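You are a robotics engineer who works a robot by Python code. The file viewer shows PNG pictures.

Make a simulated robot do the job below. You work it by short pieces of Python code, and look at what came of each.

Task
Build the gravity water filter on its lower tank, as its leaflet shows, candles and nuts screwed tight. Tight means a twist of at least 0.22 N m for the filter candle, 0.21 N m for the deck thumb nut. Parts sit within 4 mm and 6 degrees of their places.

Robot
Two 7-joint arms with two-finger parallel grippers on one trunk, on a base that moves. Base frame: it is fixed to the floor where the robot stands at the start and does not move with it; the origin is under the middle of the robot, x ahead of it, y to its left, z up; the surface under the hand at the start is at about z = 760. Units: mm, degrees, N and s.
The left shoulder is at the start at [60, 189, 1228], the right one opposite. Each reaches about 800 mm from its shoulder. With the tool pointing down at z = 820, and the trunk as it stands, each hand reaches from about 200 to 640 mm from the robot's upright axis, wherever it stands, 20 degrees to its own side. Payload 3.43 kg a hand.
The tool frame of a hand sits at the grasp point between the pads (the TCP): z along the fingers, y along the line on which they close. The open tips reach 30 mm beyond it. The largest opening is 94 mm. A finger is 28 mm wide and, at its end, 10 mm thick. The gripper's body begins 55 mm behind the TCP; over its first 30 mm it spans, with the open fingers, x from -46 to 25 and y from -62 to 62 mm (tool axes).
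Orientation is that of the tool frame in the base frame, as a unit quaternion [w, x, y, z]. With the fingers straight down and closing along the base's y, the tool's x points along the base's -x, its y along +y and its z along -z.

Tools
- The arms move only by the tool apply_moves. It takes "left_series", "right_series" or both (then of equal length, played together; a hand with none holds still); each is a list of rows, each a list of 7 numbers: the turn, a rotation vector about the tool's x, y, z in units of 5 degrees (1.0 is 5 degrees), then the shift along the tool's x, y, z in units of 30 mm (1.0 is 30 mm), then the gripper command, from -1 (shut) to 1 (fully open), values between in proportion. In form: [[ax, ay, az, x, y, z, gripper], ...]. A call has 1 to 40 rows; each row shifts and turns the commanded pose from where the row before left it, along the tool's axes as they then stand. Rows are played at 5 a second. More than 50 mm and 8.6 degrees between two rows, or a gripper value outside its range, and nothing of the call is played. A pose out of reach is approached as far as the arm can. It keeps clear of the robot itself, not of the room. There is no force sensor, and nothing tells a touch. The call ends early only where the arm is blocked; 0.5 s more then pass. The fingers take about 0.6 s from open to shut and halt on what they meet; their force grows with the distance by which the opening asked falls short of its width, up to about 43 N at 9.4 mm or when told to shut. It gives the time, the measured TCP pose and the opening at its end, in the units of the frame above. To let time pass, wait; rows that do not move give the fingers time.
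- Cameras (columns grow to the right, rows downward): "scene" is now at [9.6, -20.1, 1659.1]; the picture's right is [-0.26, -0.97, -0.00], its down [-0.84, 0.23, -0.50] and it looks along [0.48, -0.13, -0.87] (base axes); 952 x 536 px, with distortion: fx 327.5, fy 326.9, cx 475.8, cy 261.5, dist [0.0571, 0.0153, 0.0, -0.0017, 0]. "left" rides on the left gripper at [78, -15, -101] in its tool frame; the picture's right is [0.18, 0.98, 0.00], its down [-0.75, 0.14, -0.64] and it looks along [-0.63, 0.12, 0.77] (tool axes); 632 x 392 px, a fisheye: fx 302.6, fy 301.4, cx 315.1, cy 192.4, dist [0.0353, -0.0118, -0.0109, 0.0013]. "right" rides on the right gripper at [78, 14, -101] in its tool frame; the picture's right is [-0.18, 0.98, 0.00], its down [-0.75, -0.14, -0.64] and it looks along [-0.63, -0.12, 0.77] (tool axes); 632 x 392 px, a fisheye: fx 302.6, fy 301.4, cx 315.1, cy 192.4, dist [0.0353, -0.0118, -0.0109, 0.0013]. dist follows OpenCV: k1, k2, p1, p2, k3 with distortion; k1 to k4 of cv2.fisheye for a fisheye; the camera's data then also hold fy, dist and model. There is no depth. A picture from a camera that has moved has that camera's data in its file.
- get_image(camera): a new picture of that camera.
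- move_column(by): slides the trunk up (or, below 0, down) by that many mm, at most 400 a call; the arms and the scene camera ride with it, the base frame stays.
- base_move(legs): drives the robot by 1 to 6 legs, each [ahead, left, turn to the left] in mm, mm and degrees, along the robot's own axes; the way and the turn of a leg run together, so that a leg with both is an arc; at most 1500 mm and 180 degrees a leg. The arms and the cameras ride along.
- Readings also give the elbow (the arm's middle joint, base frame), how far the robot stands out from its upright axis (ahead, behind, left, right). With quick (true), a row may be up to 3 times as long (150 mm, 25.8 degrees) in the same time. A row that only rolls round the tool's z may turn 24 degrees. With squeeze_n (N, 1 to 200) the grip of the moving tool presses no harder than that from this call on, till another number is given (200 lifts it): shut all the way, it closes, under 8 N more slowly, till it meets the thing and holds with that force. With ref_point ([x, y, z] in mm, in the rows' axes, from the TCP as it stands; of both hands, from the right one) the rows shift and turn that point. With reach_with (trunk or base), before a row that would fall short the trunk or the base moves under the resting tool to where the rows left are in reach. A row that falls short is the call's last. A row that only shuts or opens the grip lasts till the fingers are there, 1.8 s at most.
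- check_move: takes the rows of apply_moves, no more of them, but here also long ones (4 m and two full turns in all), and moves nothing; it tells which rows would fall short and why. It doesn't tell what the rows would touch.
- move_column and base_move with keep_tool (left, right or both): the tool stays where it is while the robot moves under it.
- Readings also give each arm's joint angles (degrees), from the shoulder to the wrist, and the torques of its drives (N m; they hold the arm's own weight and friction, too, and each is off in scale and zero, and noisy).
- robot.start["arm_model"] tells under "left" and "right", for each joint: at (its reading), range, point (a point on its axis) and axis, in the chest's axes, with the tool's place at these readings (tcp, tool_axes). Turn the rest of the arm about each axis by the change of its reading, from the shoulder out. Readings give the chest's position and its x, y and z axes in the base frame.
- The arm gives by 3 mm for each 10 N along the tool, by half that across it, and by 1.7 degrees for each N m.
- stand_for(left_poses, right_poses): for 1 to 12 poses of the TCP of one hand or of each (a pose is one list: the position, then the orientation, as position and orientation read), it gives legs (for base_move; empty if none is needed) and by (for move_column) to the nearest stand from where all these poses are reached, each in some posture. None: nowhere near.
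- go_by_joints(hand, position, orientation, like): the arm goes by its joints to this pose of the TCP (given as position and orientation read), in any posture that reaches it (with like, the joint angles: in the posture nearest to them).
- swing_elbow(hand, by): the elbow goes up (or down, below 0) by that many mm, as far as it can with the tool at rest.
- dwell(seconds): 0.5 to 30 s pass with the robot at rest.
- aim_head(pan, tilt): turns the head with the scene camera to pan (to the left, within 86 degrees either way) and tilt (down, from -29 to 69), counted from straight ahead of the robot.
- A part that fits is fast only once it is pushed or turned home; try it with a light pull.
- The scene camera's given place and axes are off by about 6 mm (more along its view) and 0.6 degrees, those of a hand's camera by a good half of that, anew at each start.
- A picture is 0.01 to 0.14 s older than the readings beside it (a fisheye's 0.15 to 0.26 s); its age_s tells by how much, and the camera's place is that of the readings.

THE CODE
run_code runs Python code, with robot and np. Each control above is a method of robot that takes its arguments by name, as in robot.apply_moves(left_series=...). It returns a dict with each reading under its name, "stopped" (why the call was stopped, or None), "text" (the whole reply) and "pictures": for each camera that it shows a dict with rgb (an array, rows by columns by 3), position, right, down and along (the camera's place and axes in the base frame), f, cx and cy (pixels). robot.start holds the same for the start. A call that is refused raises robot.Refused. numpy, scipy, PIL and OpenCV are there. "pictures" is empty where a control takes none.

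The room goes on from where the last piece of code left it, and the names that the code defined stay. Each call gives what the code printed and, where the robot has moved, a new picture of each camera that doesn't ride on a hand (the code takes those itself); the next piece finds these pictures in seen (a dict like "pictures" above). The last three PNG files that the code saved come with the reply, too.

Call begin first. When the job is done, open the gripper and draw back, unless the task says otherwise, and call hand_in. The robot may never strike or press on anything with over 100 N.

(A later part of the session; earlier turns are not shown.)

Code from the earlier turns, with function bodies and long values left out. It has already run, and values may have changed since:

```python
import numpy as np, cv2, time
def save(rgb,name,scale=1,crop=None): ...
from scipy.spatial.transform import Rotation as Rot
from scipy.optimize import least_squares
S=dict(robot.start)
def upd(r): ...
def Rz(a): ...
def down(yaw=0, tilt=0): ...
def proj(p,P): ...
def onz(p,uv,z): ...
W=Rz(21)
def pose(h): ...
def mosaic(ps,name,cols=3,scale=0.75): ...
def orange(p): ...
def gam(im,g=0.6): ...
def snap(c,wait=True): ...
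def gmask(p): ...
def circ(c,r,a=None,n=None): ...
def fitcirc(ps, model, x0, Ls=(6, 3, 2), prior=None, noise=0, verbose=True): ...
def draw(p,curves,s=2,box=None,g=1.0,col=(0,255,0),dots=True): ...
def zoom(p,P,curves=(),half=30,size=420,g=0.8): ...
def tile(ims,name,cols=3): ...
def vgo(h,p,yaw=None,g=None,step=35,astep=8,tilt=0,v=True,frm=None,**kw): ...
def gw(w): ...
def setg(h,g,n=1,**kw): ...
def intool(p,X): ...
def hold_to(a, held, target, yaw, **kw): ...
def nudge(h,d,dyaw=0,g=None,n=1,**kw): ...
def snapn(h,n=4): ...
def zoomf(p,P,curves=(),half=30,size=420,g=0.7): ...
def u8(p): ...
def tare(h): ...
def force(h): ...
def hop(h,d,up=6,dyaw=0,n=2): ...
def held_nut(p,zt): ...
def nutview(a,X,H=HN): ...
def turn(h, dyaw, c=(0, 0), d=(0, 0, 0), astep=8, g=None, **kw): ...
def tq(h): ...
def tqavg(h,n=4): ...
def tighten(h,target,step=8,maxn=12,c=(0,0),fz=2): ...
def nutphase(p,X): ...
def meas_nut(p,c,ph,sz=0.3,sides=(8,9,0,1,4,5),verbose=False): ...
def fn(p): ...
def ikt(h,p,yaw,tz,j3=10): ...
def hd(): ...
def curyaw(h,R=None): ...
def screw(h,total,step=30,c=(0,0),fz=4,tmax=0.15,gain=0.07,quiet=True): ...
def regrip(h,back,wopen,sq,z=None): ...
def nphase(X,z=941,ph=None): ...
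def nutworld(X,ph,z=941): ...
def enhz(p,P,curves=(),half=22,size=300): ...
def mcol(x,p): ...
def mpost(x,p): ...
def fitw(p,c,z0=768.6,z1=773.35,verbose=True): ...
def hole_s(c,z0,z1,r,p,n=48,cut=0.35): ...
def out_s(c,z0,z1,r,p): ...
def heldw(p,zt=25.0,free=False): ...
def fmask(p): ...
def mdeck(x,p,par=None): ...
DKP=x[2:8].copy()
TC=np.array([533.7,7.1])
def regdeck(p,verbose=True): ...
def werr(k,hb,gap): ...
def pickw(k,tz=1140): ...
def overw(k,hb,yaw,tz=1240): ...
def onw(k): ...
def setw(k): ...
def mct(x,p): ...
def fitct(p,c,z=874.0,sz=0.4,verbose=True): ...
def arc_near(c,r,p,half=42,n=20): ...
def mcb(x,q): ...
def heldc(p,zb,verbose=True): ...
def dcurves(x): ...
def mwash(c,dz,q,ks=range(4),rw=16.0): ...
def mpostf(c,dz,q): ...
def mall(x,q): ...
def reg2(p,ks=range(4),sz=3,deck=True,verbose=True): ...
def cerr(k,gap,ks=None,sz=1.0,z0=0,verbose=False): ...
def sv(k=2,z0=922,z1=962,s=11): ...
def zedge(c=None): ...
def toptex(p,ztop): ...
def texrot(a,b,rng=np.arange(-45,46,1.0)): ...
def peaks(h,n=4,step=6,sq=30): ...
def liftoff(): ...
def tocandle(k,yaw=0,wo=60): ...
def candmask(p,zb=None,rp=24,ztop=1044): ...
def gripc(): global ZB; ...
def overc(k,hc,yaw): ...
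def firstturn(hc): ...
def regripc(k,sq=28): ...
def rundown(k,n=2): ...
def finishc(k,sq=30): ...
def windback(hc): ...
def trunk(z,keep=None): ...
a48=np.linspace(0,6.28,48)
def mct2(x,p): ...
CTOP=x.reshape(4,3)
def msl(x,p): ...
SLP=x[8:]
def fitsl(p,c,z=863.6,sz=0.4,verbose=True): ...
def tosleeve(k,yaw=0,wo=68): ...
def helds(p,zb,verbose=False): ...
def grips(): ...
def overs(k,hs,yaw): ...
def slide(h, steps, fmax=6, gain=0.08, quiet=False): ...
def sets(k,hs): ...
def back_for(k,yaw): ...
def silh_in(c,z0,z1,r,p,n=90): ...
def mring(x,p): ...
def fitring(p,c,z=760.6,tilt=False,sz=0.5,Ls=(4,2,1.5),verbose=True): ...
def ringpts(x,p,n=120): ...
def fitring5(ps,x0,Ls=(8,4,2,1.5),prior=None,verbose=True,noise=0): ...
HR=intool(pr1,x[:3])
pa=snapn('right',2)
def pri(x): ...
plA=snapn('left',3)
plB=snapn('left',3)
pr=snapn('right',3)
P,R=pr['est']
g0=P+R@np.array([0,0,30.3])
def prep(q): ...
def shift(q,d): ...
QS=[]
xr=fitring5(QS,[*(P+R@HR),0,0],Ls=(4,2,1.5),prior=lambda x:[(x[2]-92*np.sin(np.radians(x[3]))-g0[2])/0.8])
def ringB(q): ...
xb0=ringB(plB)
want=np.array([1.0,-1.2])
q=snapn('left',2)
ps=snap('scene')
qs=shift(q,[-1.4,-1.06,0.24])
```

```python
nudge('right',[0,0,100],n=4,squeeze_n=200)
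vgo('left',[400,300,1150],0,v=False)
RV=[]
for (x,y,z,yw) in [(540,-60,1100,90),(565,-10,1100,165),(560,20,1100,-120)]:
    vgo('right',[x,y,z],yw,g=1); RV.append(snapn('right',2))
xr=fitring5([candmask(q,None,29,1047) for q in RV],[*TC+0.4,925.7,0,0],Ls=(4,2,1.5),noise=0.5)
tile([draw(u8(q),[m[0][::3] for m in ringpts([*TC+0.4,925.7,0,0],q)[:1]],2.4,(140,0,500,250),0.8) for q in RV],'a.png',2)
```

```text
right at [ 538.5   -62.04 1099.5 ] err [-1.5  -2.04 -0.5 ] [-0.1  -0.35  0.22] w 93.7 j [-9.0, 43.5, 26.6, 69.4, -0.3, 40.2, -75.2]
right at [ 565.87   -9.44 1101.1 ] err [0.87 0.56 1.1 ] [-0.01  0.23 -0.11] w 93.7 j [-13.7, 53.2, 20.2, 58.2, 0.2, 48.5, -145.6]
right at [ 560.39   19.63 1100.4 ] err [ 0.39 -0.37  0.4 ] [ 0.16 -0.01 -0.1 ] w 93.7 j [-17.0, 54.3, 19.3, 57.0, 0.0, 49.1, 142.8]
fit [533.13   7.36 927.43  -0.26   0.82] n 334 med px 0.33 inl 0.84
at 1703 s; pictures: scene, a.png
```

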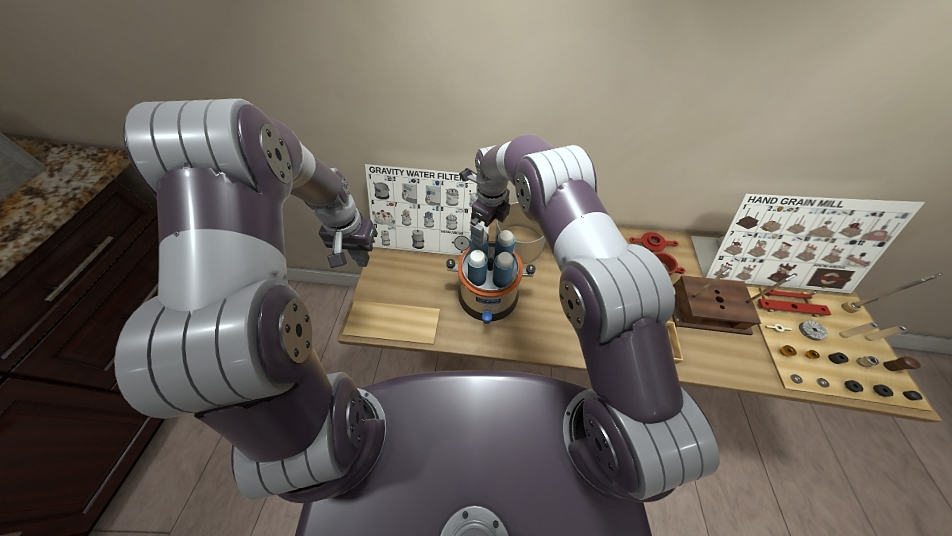

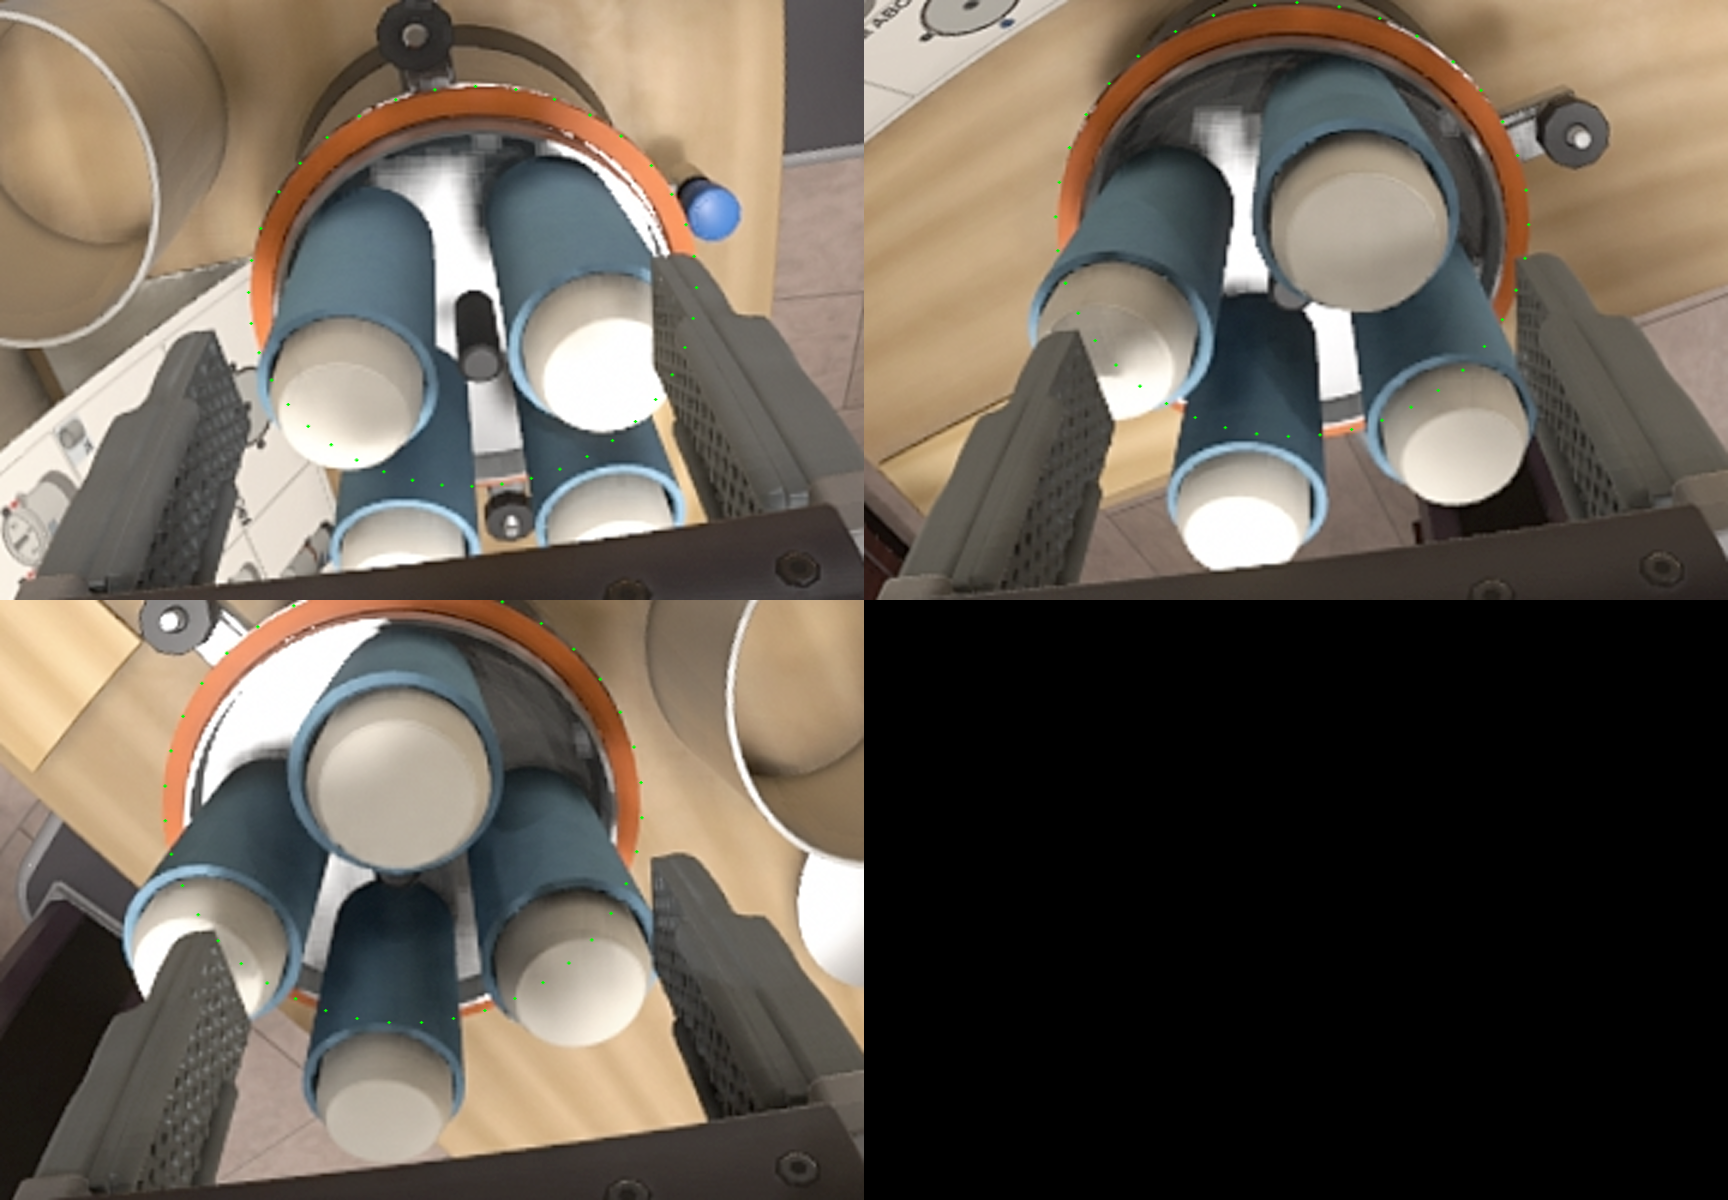

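```python
def cmask(p):
    m=gmask(p).copy()
    for k in range(4):
        pts=np.vstack([circ([*CTOP[k,:2],z],r) for z,r in((1029,22),(1037,22),(1046,18.3))]); cv2.fillConvexPoly(m,cv2.convexHull(np.round(proj(p,pts)).astype(np.int32)),1)
    q=dict(p); q['mask']=m; return q
def mst(x,p): 
    o=[]
    for k in range(4):
        c=x[3*k:3*k+3]; o+=[(circ(c,SLP[2],a48),circ(c,SLP[2]+1,a48),-1),(circ(c,SLP[1],a48),circ(c,SLP[1]+1,a48),1)]
    return o
x=fitcirc([cmask(q) for q in RV+[pa]],mst,np.concatenate([[*c[:2],1029.5] for c in CTOP]),(3,2,1.5),noise=0.5); print(x.reshape(4,3), x.reshape(4,3)[:,:2]-CTOP[:,:2])
UV=[]
for (x,y,z,yw) in [(585,-70,1100,0),(590,-200,1080,30),(580,-260,1080,0)]:
    vgo('right',[x,y,z],yw,g=1); UV.append(snapn('right',2))
tile([draw(u8(q),[circ([743,-84,900],89),circ([744,-295,765],90)],1.3) for q in UV+[RV[0]]],'a.png',2)
```

```text
fit [ 496.05   41.92 1031.94  497.7   -30.28 1031.83  569.67   44.17 1031.57  572.48  -29.25 1031.44] n 658 med px 0.5 inl 0.78
[[ 496.05   41.92 1031.94]
 [ 497.7   -30.28 1031.83]
 [ 569.67   44.17 1031.57]
 [ 572.48  -29.25 1031.44]] [[-0.6  -2.03]
 [-0.1  -0.01]
 [-1.12 -0.86]
 [ 0.61 -0.12]]
right at [ 584.61  -70.26 1099.9 ] err [-0.39 -0.26 -0.1 ] [0.23 0.04 0.27] w 93.7 j [-6.6, 53.3, 20.0, 58.2, 0.3, 48.4, 11.8]
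right at [ 589.19 -200.79 1080.4 ] err [-0.81 -0.79  0.4 ] [-0.09  0.46  0.06] w 93.7 j [7.8, 54.6, 21.1, 58.4, 0.0, 46.2, -32.2]
right at [ 579.67 -259.71 1079.4 ] err [-0.33  0.29 -0.6 ] [ 0.06 -0.34 -0.2 ] w 93.7 j [14.6, 52.8, 22.4, 60.4, 0.2, 43.9, -8.8]
at 1711 s; pictures: scene, a.png
```

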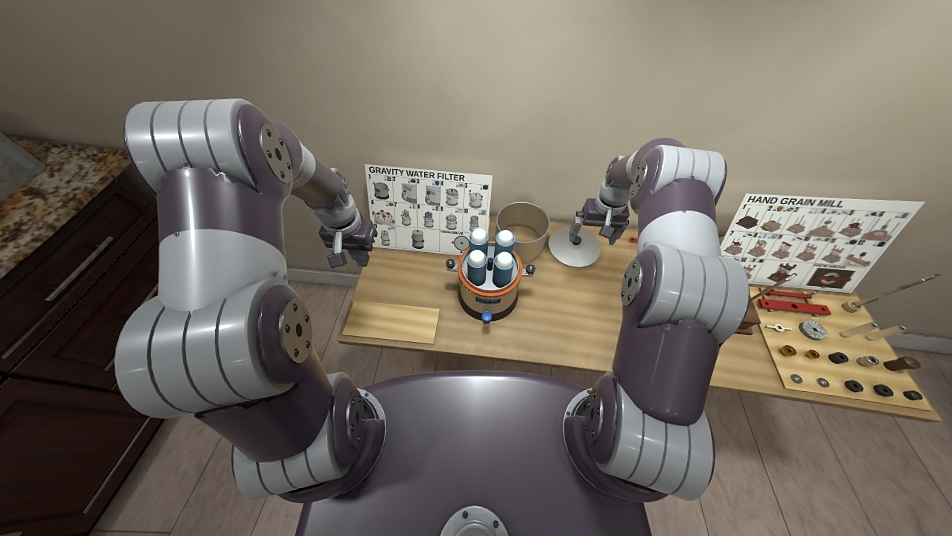

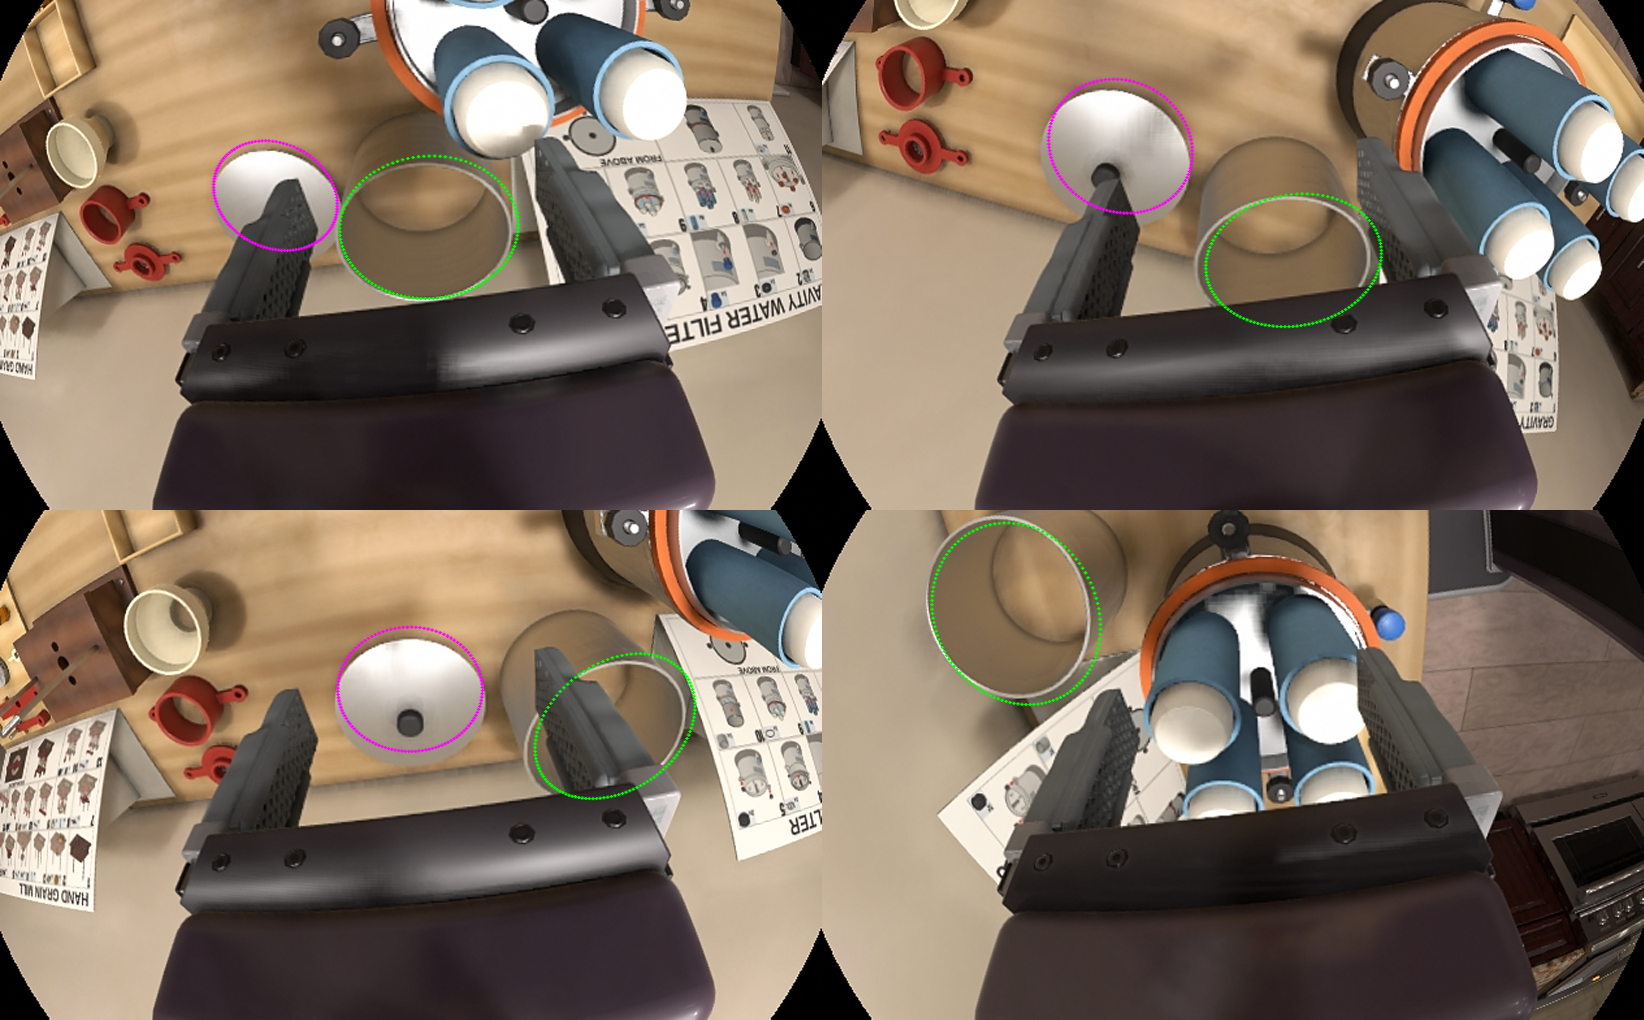

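```python
def pix(i,u,v): return ((u-822*(i%2)+.5)/1.3-.5,(v-510*(i//2)+.5)/1.3-.5)
VV=UV+[RV[0]]
rim={0:[(425,164),(511,228),(420,300),(337,232),(490,184),(362,186)],1:[(1288,197),(1372,258),(1196,268),(1230,212),(1345,212)],2:[(620,661),(687,712),(525,755),(660,672),(650,770)],3:[(1005,516),(1090,612),(1022,696),(928,602),(1060,548),(965,672)]}
def f(x):
    o=[]
    for i,L in rim.items():
        X=onz(VV[i],[pix(i,*u) for u in L],x[2]); o.append(np.hypot(X[:,0]-x[0],X[:,1]-x[1])-x[3])
    return np.concatenate(o)
s=least_squares(f,[750,-90,900,88],loss='soft_l1'); print(s.x,np.abs(s.fun).mean())
a90=np.linspace(0,2*np.pi,90,endpoint=False)
def mut(x,p): return [(circ(x[:3],x[3],a90),circ(x[:3],x[3]+1,a90),1),(circ(x[:3],x[4],a90),circ(x[:3],x[4]+1,a90),-1)]
UT=fitcirc(VV,mut,[*s.x[:3],s.x[3]-1.5,s.x[3]+1.5],(2.5,1.5,1.25),noise=0.5)
lid={0:[(265,151),(213,195),(337,205),(230,232)],1:[(1110,90),(1041,150),(1191,160),(1160,213),(1065,205)],2:[(410,639),(334,700),(485,705),(410,766),(460,752),(355,748)]}
def f(x):
    o=[]
    for i,L in lid.items():
        X=onz(VV[i],[pix(i,*u) for u in L],x[2]); o.append(np.hypot(X[:,0]-x[0],X[:,1]-x[1])-x[3])
    return np.concatenate(o)
s=least_squares(f,[750,-295,770,90],loss='soft_l1'); print(s.x,np.abs(s.fun).mean()); LD=s.x
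tile([zoomf(VV[0],UT[:3],[m[0] for m in mut(UT,VV[0])],90,800,0.9),zoomf(VV[2],LD[:3],[circ(LD[:3],LD[3],a48)],70,800,1)],'a.png',2)
```

```text
[754.82 -90.34 889.84  89.46] 1.7366587751474922
fit [754.49 -91.42 892.82  87.73  91.04] n 504 med px 0.19 inl 1.0
[ 763.18 -298.27  767.89   95.3 ] 2.032261817843886
at 1711 s; pictures: a.png
```

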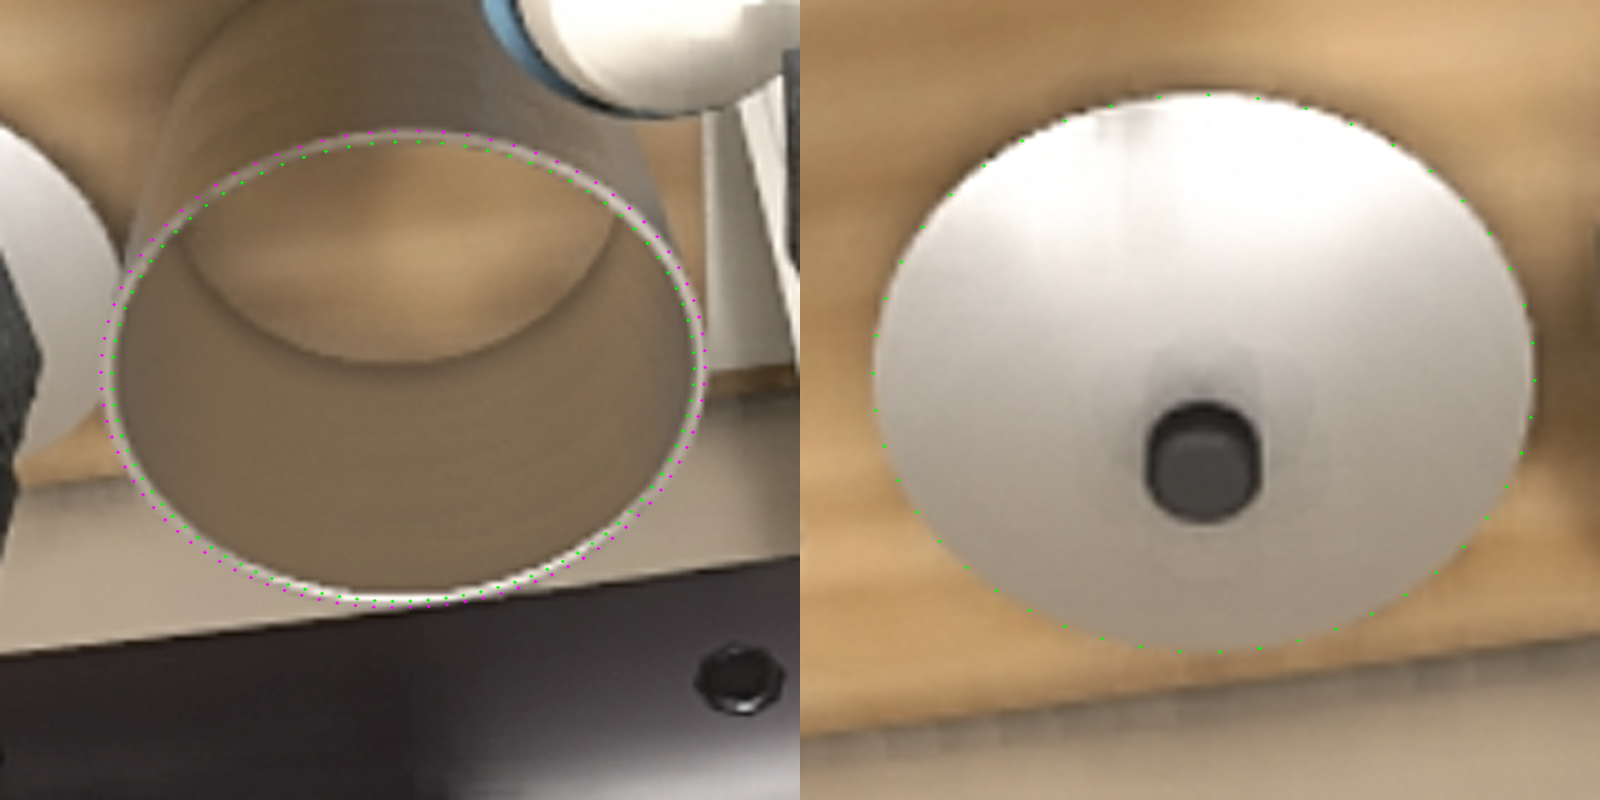

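```python
ps=snap('scene')
for u in [(247,280),(160,420),(300,285),(265,275)]: print(u,onz(ps,u,0))
for u in [(339,340),(625,375),(935,425),(368,252)]: print(u,onz(ps,u,761))
vgo('right',[450,-300,1130],0,g=-1,v=False)
vgo('left',[280,520,1000],-60,g=1)
q1=snapn('left',1)
vgo('left',[250,560,900],-100,tilt=25)
q2=snapn('left',1)
mosaic([np.ascontiguousarray(gam(u8(q)['rgb'],0.6)[::-1,::-1]) for q in(q1,q2)],'a.png',2,1.3)
```

```text
(247, 280) [ 849.11 1467.5     0.  ]
(160, 420) [ 103.36 1487.84    0.  ]
(300, 285) [ 844.93 1150.47    0.  ]
(265, 275) [ 892.2  1380.58    0.  ]
(339, 340) [313.36 466.23 761.  ]
(625, 375) [ 295.37 -418.39  761.  ]
(935, 425) [  278.19 -1146.61   761.  ]
(368, 252) [649.28 468.55 761.  ]
left at [ 278.77  518.87 1000.  ] err [-1.23 -1.13  0.  ] [-0.04 -0.11 -0.33] w 93.8 j [48.1, 44.1, 40.9, 73.8, 0.5, 21.1, -114.6]
!!STOPPED None ['left hand out of reach, approached as far as the arm can: row 6 (row 6: joint 6 at its end (1 is at the shoulder); short by 10.0 mm and 4.0 degrees)']
left at [252.9 553.6 909.3] err [ 2.9 -6.4  9.3] [2.07 0.27 3.32] w 93.8 j [57.5, 90.4, 0.6, 56.2, 9.0, 55.0, -166.4]
Traceback (most recent call last):
  File "code191", line 7, in <module>
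    vgo('left',[250,560,900],-100,tilt=25)
    ~~~^^^^^^^^^^^^^^^^^^^^^^^^^^^^^^^^^^^
  File "code32", line 20, in vgo
    if r.get('bad'): raise RuntimeError('move fell short')
                     ^^^^^^^^^^^^^^^^^^^^^^^^^^^^^^^^^^^^^
RuntimeError: move fell short
at 1717 s; pictures: scene
```

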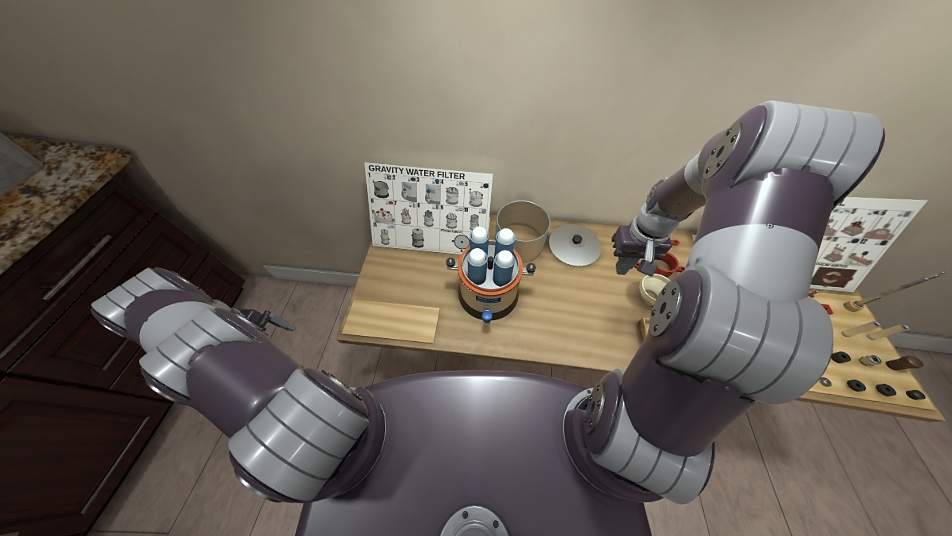

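```python
q2=snapn('left',1)
mosaic([np.ascontiguousarray(gam(u8(q)['rgb'],0.6)[::-1,::-1]) for q in(q1,q2)],'a.png',2,1.3)
print(S['stands out'])
```

```text
[473.0, 262.0, 666.0, 391.0]
at 1718 s; pictures: scene, a.png
```

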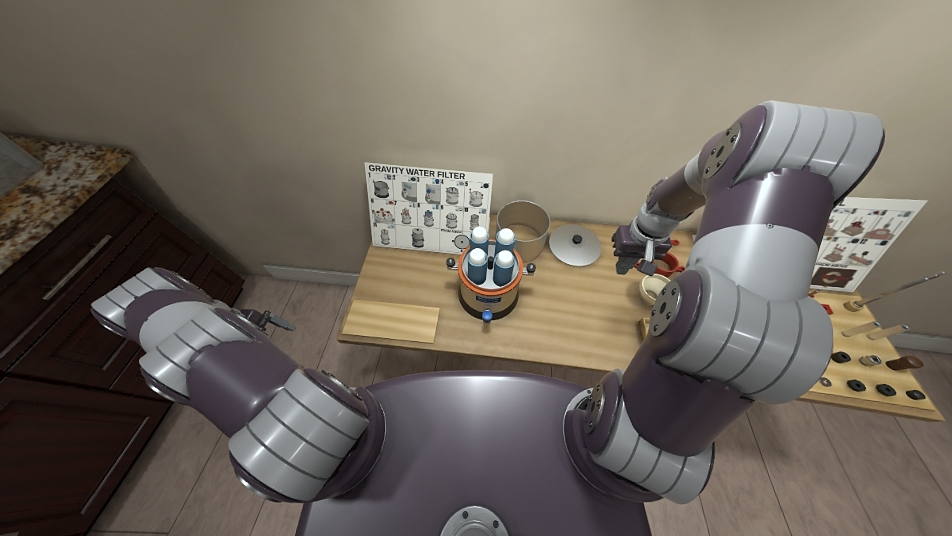

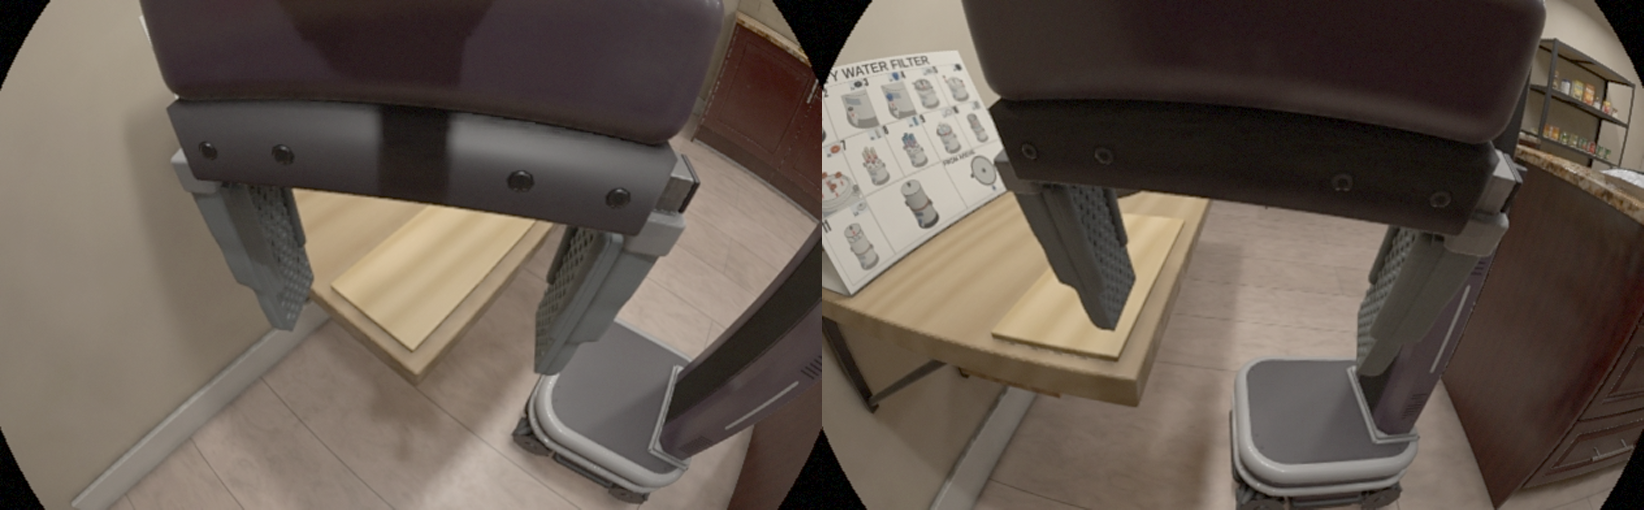

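```python
vgo('left',[280,520,1020],-60,g=-1,v=False)
vgo('left',[270,440,1230],20)
vgo('right',[420,-330,1150],-20,g=gw(30))
def basexy(): 
    b=S['robot x, y, heading']; return (W@np.array([b[0],b[1],0]))[:2]
def driveto(xy,h=None):
    h0=hd(); d=Rz(-h0)[:2,:2]@(np.array(xy,float)-basexy())
    legs=[[float(d[0]),float(d[1]),0]]
    if h is not None and abs(h-h0)>0.5: legs.append([0,0,float(h-h0)])
    r=upd(robot.base_move(legs=legs)); print(r['stopped'],basexy(),hd(),pose('left')[0],pose('right')[0])
    assert not r['stopped']
driveto([115,-20],8)
```

```text
left at [ 270.63  439.05 1231.1 ] err [ 0.63 -0.95  1.1 ] [ 0.07  0.15 -0.03] w 0.0 j [41.3, 17.5, 7.5, 118.7, -0.3, 36.4, -26.7]
right at [ 419.06 -330.47 1150.8 ] err [-0.94 -0.47  0.8 ] [ 0.   -0.23  0.29] w 30.0 j [29.5, 20.9, 31.2, 97.5, 0.3, 30.2, -4.2]
None [116.03 -22.94] 8.1 [ 370.15  427.87 1230.4 ] [ 549.91 -337.33 1150.4 ]
at 1725 s; pictures: scene
```

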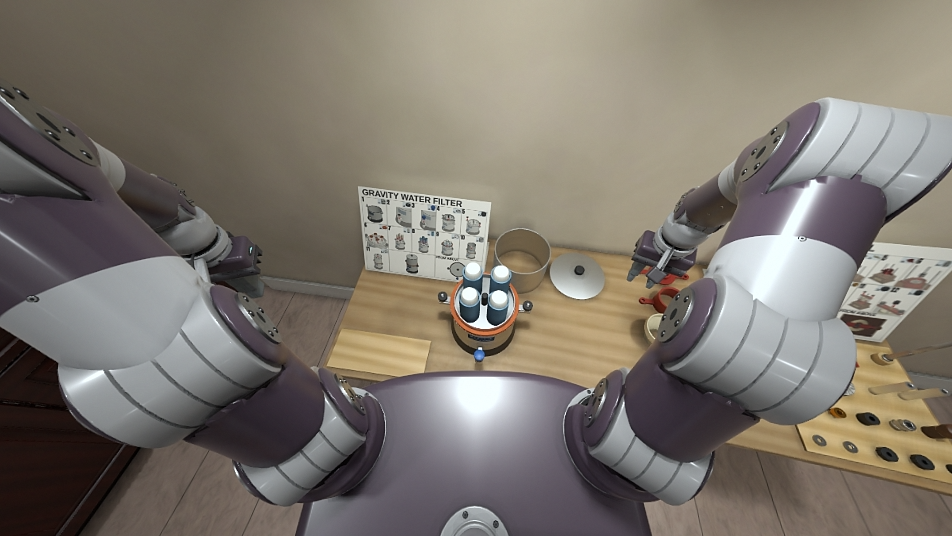

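```python
trunk(1215)
rm=(UT[3]+UT[4])/2; gd=np.array([-1,-1])/np.sqrt(2)
vgo('right',[*(UT[:2]+gd*rm),965],-45)
p1=snapn('right',2)
vgo('right',[*(UT[:2]+gd*rm),930],-45)
p2=snapn('right',2)
UT2=fitcirc([p1,p2]+VV,mut,UT,(2.5,1.5,1.25),noise=0.5); print(fitcirc.nz)
tile([draw(u8(q),[m[0] for m in mut(UT2,q)]+[circ([*UT2[:2],760.6],UT2[3]),circ([*UT2[:2],760.6],UT2[4])],1.3) for q in(p1,p2)],'a.png',2)
```

```text
trunk 1217.5 None [ 370.44  427.12 1091.9 ] [ 549.32 -338.85 1013.  ]
right at [ 690.11 -155.09  964.3 ] err [-1.17 -0.46 -0.7 ] [-0.14 -0.09  0.24] w 30.0 j [2.4, 48.3, 21.4, 67.6, -0.1, 42.6, 50.3]
right at [ 690.19 -153.88  930.7 ] err [-1.1   0.75  0.7 ] [0.27 0.18 0.34] w 30.0 j [2.6, 52.7, 22.1, 65.3, 0.6, 40.0, 49.6]
fit [754.65 -91.59 891.98  87.79  91.06] n 698 med px 0.21 inl 0.97
[[ 0.28  0.41 -0.02]
 [-0.66  0.07  0.2 ]
 [ 0.11 -0.48  0.12]
 [-0.07 -0.49 -1.46]
 [-0.1  -0.05 -1.18]
 [ 0.21  0.49  0.56]]
at 1731 s; pictures: scene, a.png
```

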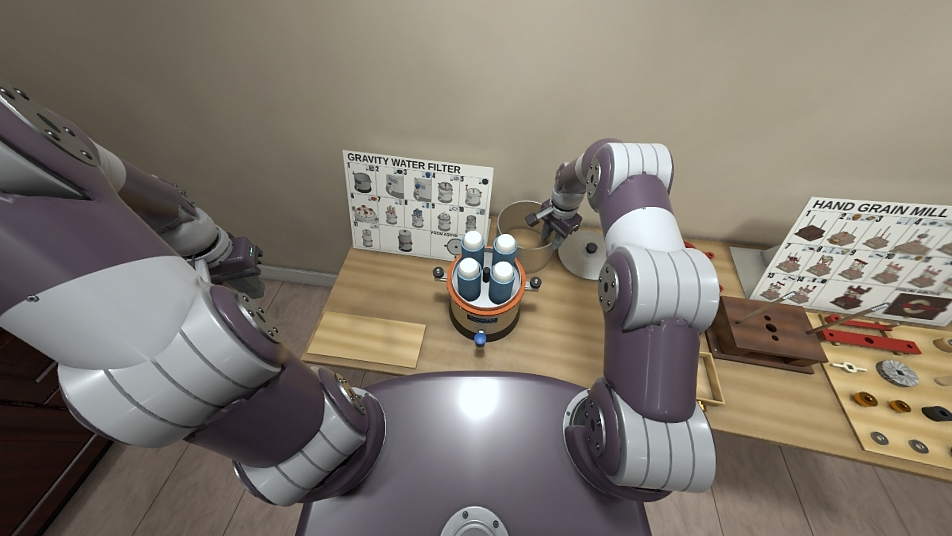

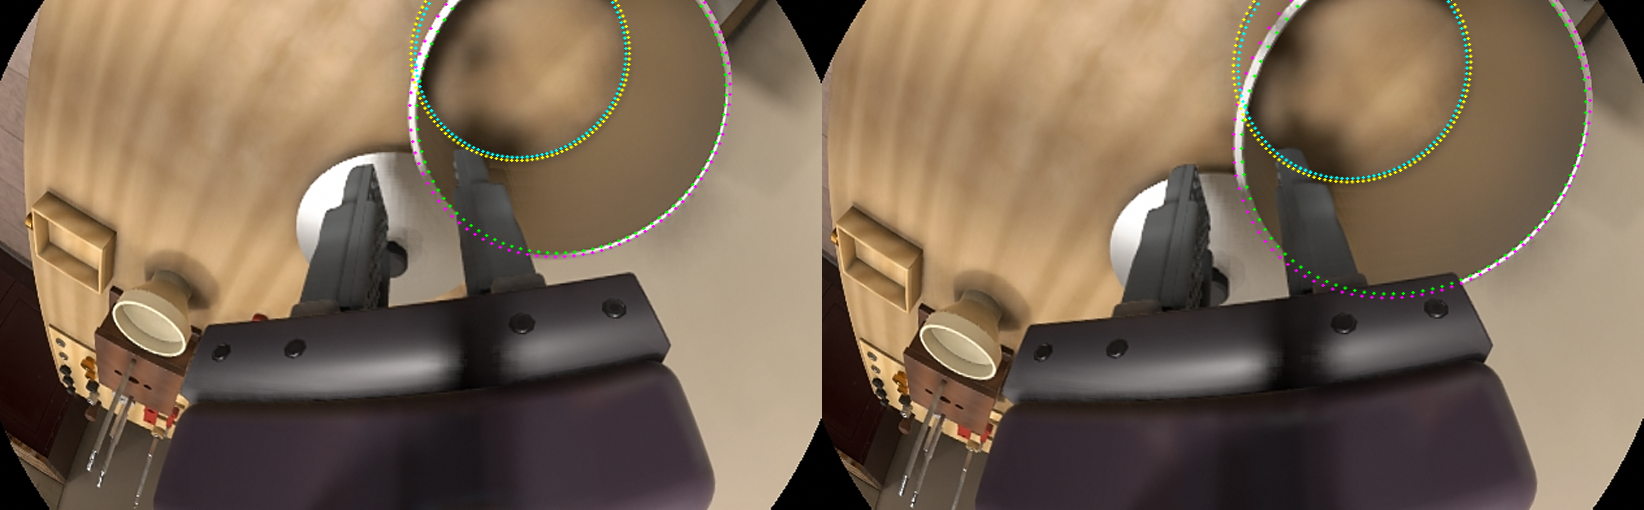

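```python
UT=UT2
def fitut(p,x0,prior=None,Ls=(3,2,1.5),verbose=True):
    def m(x,q):
        Rr=Rot.from_rotvec([x[3],x[4],0],degrees=True).as_matrix()
        return [(circ(x[:3],UT[3],a90,Rr),circ(x[:3],UT[3]+1,a90,Rr),1),(circ(x[:3],UT[4],a90,Rr),circ(x[:3],UT[4]+1,a90,Rr),-1)]
    x=fitcirc([p],m,x0,Ls,prior=prior,verbose=verbose); fitut.c=[a[0] for a in m(x,p)]; return x
vgo('right',[*(UT[:2]+gd*88.85),877],-45,frm=p2['est'],step=15)
p=snapn('right',2); x=fitut(p,[*UT[:3],0,0],prior=lambda x:[(x[2]-UT[2])/0.5,x[3]/0.2,x[4]/0.2]); t=intool(p,x[:3]); print(t)
e=p['est'][1]@np.array([t[0],t[1]-88.85,0])
if np.hypot(*e[:2])>0.6: hop('right',e*0.9,up=4)
pu0=snapn('right',2)
tare('right'); w=setg('right',-1,squeeze_n=200); print('w',w,force('right'))
pu1=snapn('right',2)
for i in range(3): nudge('right',[0,0,5],n=3); print(pose('right')[0],force('right'),S['right_gripper_width'])
pu2=snapn('right',2)
for q in (pu0,pu1,pu2):
    P,R=q['est']; x=fitut(q,[*(P+R@[0,88.85,-15]),0,0]); print(intool(q,x[:3]),Rot.from_matrix(R@down(-45).T).as_rotvec(degrees=True))
tile([draw(u8(q),[],1.3) for q in(pu1,pu2)],'a.png',2)
```

```text
right at [ 691.35 -154.4   876.5 ] err [-0.47  0.02 -0.5 ] [-0.02 -0.11 -0.33] w 30.0 j [2.4, 60.6, 22.5, 60.5, -0.3, 36.2, 51.0]
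fit [755.25 -91.8  893.34   0.04  -0.04] n 50 med px 0.29 inl 0.98
[ -0.13  88.84 -15.83]
w 7.8 [ 0.35  0.32 -2.36]
[ 693.8  -156.03  880.6 ] [-1.45 -1.27 -3.26] 7.8
[ 692.53 -156.09  885.3 ] [-1.64 -1.13 -3.38] 7.8
[ 692.38 -154.86  892.4 ] [-1.33 -0.8  -4.52] 7.8
fit [754.82 -91.33 893.44  -0.03   0.11] n 47 med px 0.23 inl 0.98
[  0.1   88.68 -16.12] [-0.23 -0.26 -0.21]
fit [756.91 -94.2  892.27   0.34  -0.32] n 35 med px 0.28 inl 1.0
[ -1.67  88.04 -14.88] [-0.24 -0.23 -0.11]
fit [756.75 -94.38 906.25   0.23   0.08] n 36 med px 0.2 inl 1.0
[ -1.87  88.26 -13.61] [-0.07  0.15 -0.21]
at 1738 s; pictures: scene, a.png
```

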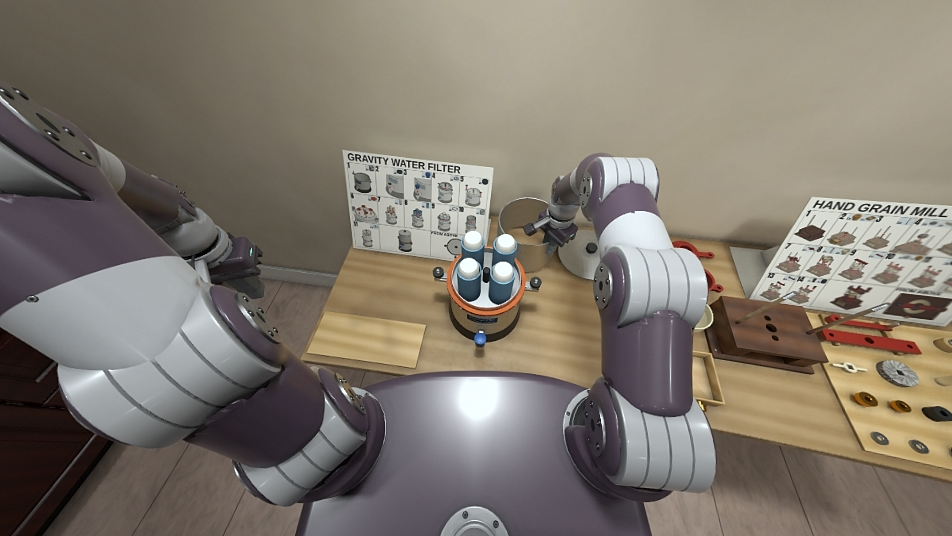

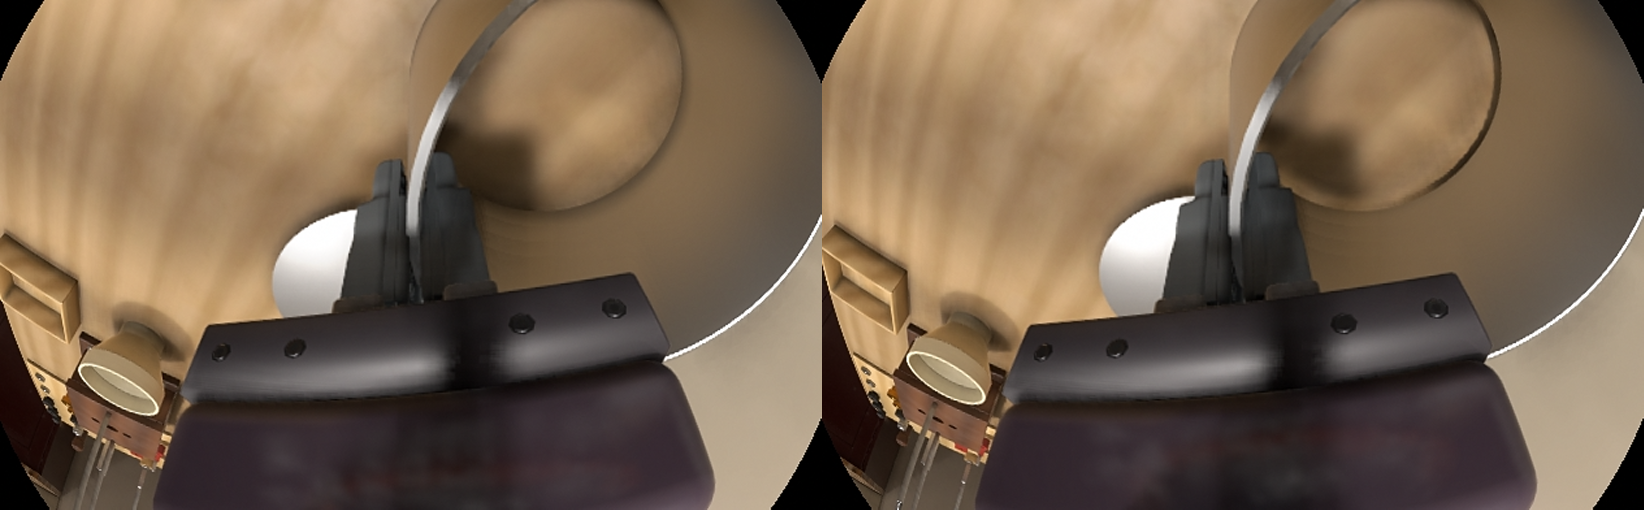

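```python
HU=131.4
def mtube(x,q):
    Rr=Rot.from_rotvec([x[3],x[4],0],degrees=True).as_matrix(); c=np.array(x[:3]); b=c-Rr@[0,0,HU]
    v=q['position'][:2]-b[:2]; a0=np.arctan2(v[1],v[0]); af=a0+np.pi+np.radians(np.linspace(-110,110,60))
    return [(circ(c,UT[3],a90,Rr),circ(c,UT[3]+1,a90,Rr),1),(circ(c,UT[4],a90,Rr),circ(c,UT[4]+1,a90,Rr),-1),(circ(b,UT[3],af,Rr),circ(b,UT[3]+1,af,Rr),0)]
def heldu(q,verbose=True,t0=(-1.8,88.2,-14)):
    P,R=q['est']; x=fitcirc([q],mtube,[*(P+R@np.array(t0)),0,0],(3,2,1.5),verbose=verbose)
    Rr=Rot.from_rotvec([x[3],x[4],0],degrees=True).as_matrix(); b=x[:3]-Rr@[0,0,HU]; heldu.x=x
    return intool(q,x[:3]),intool(q,b)
print(heldu(pu1),heldu(pu2))
vgo('right',[670,-195,905],-45,step=10)
trunk(1405)
P=pose('right')[0]; print(P)
vgo('right',[625,-235,1182],-45,step=15)
pu3=snapn('right',2); tu,bu=heldu(pu3); print(tu,bu,S['right_gripper_width'])
save(draw(u8(pu3),[m[0] for m in mtube(heldu.x,pu3)],2),'a.png')
```

```text
fit [755.88 -92.98 894.37  -0.09   0.83] n 78 med px 0.3 inl 0.87
fit [755.56 -93.3  908.92  -0.2    1.58] n 78 med px 0.32 inl 0.85
(array([ -0.09,  88.17, -17.  ]), array([  1.88,  86.68, 114.38])) (array([ -0.26,  88.17, -16.28]), array([  1.83,  85.64, 115.08]))
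right at [ 670.22 -196.46  904.2 ] err [ 0.22 -1.46 -0.8 ] [-0.09  0.14 -0.17] w 7.8 j [7.2, 51.4, 26.0, 69.1, -0.2, 33.5, 46.1]
trunk 1400.0 None [ 371.26  427.22 1279.3 ] [ 669.69 -195.92 1093.1 ]
[ 669.69 -195.92 1093.1 ]
right at [ 624.74 -233.95 1181.4 ] err [-0.26  1.05 -0.6 ] [-0.29  0.3  -0.59] w 7.8 j [12.3, 31.3, 27.9, 85.5, -0.4, 35.5, 41.5]
fit [ 688.41 -172.32 1197.8    -0.42    1.74] n 76 med px 0.23 inl 0.84
[ -0.45  88.12 -16.22] [  1.6   85.5  115.14] 7.8
at 1745 s; pictures: scene, a.png
```

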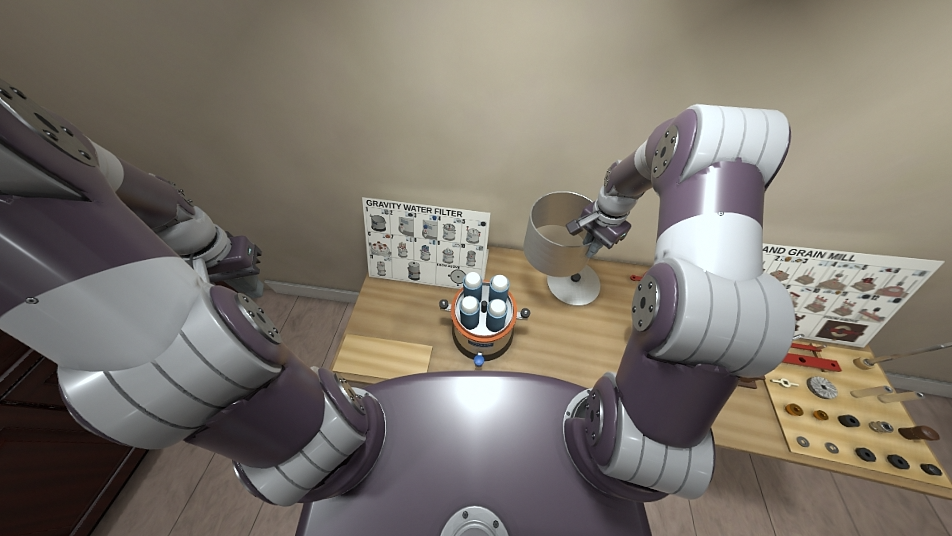

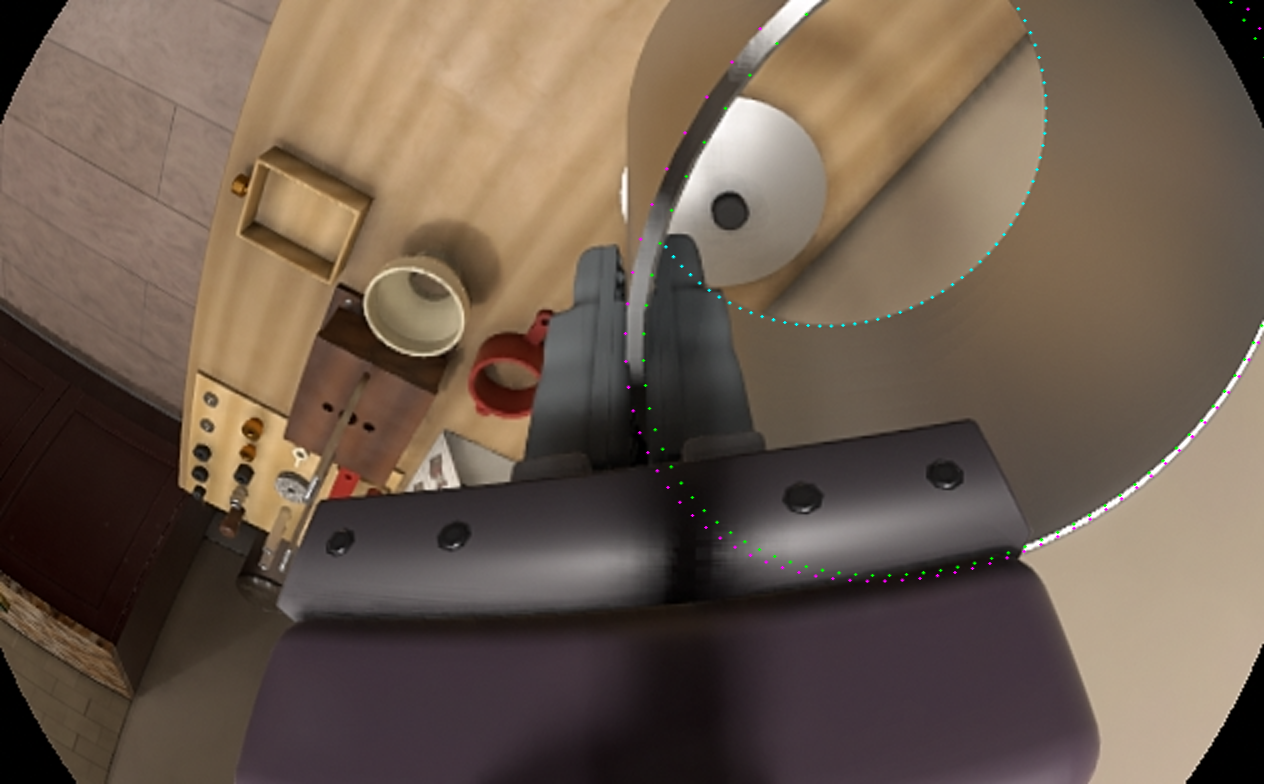

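```python
t0_,b0_=heldu(pu0,t0=(0,88.7,-16)); P,R=pu0['est']; true_b=t0_+R.T@np.array([0,0,-HU]); BB=b0_-true_b; print('bias',BB)
bu2=bu-BB; print(bu2)
TCR=CTOP[:,:2].mean(0); print(TCR)
hold_to(pu3,bu2,[*TCR,1066],0,step=15,astep=4)
pu4=snapn('right',2); tu,bu=heldu(pu4); print(tu,bu-BB,pu4['est'][0]+pu4['est'][1]@(bu-BB))
trunk(1340,None) if False else None
save(draw(u8(pu4),[m[0] for m in mtube(heldu.x,pu4)]+[circ(c,18.2,a48[::2]) for c in CTOP],2),'a.png')
```

```text
fit [754.17 -90.49 894.59  -0.21   0.77] n 83 med px 0.28 inl 0.89
bias [ 0.91 -1.59 -0.02]
[  0.68  87.1  115.16]
[534.28   7.4 ]
right at [ 534.8   -79.74 1179.7 ] err [-0.16 -0.04 -1.46] [ 0.13 -0.68  0.27] w 7.8 j [-12.2, 19.3, 34.8, 100.6, -0.2, 24.6, 20.0]
fit [ 534.61    8.42 1196.65   -1.06    0.34] n 84 med px 0.3 inl 0.83
[ -0.55  87.98 -16.22] [  0.72  86.97 115.16] [ 534.74    7.6  1065.27]
at 1749 s; pictures: scene, a.png
```

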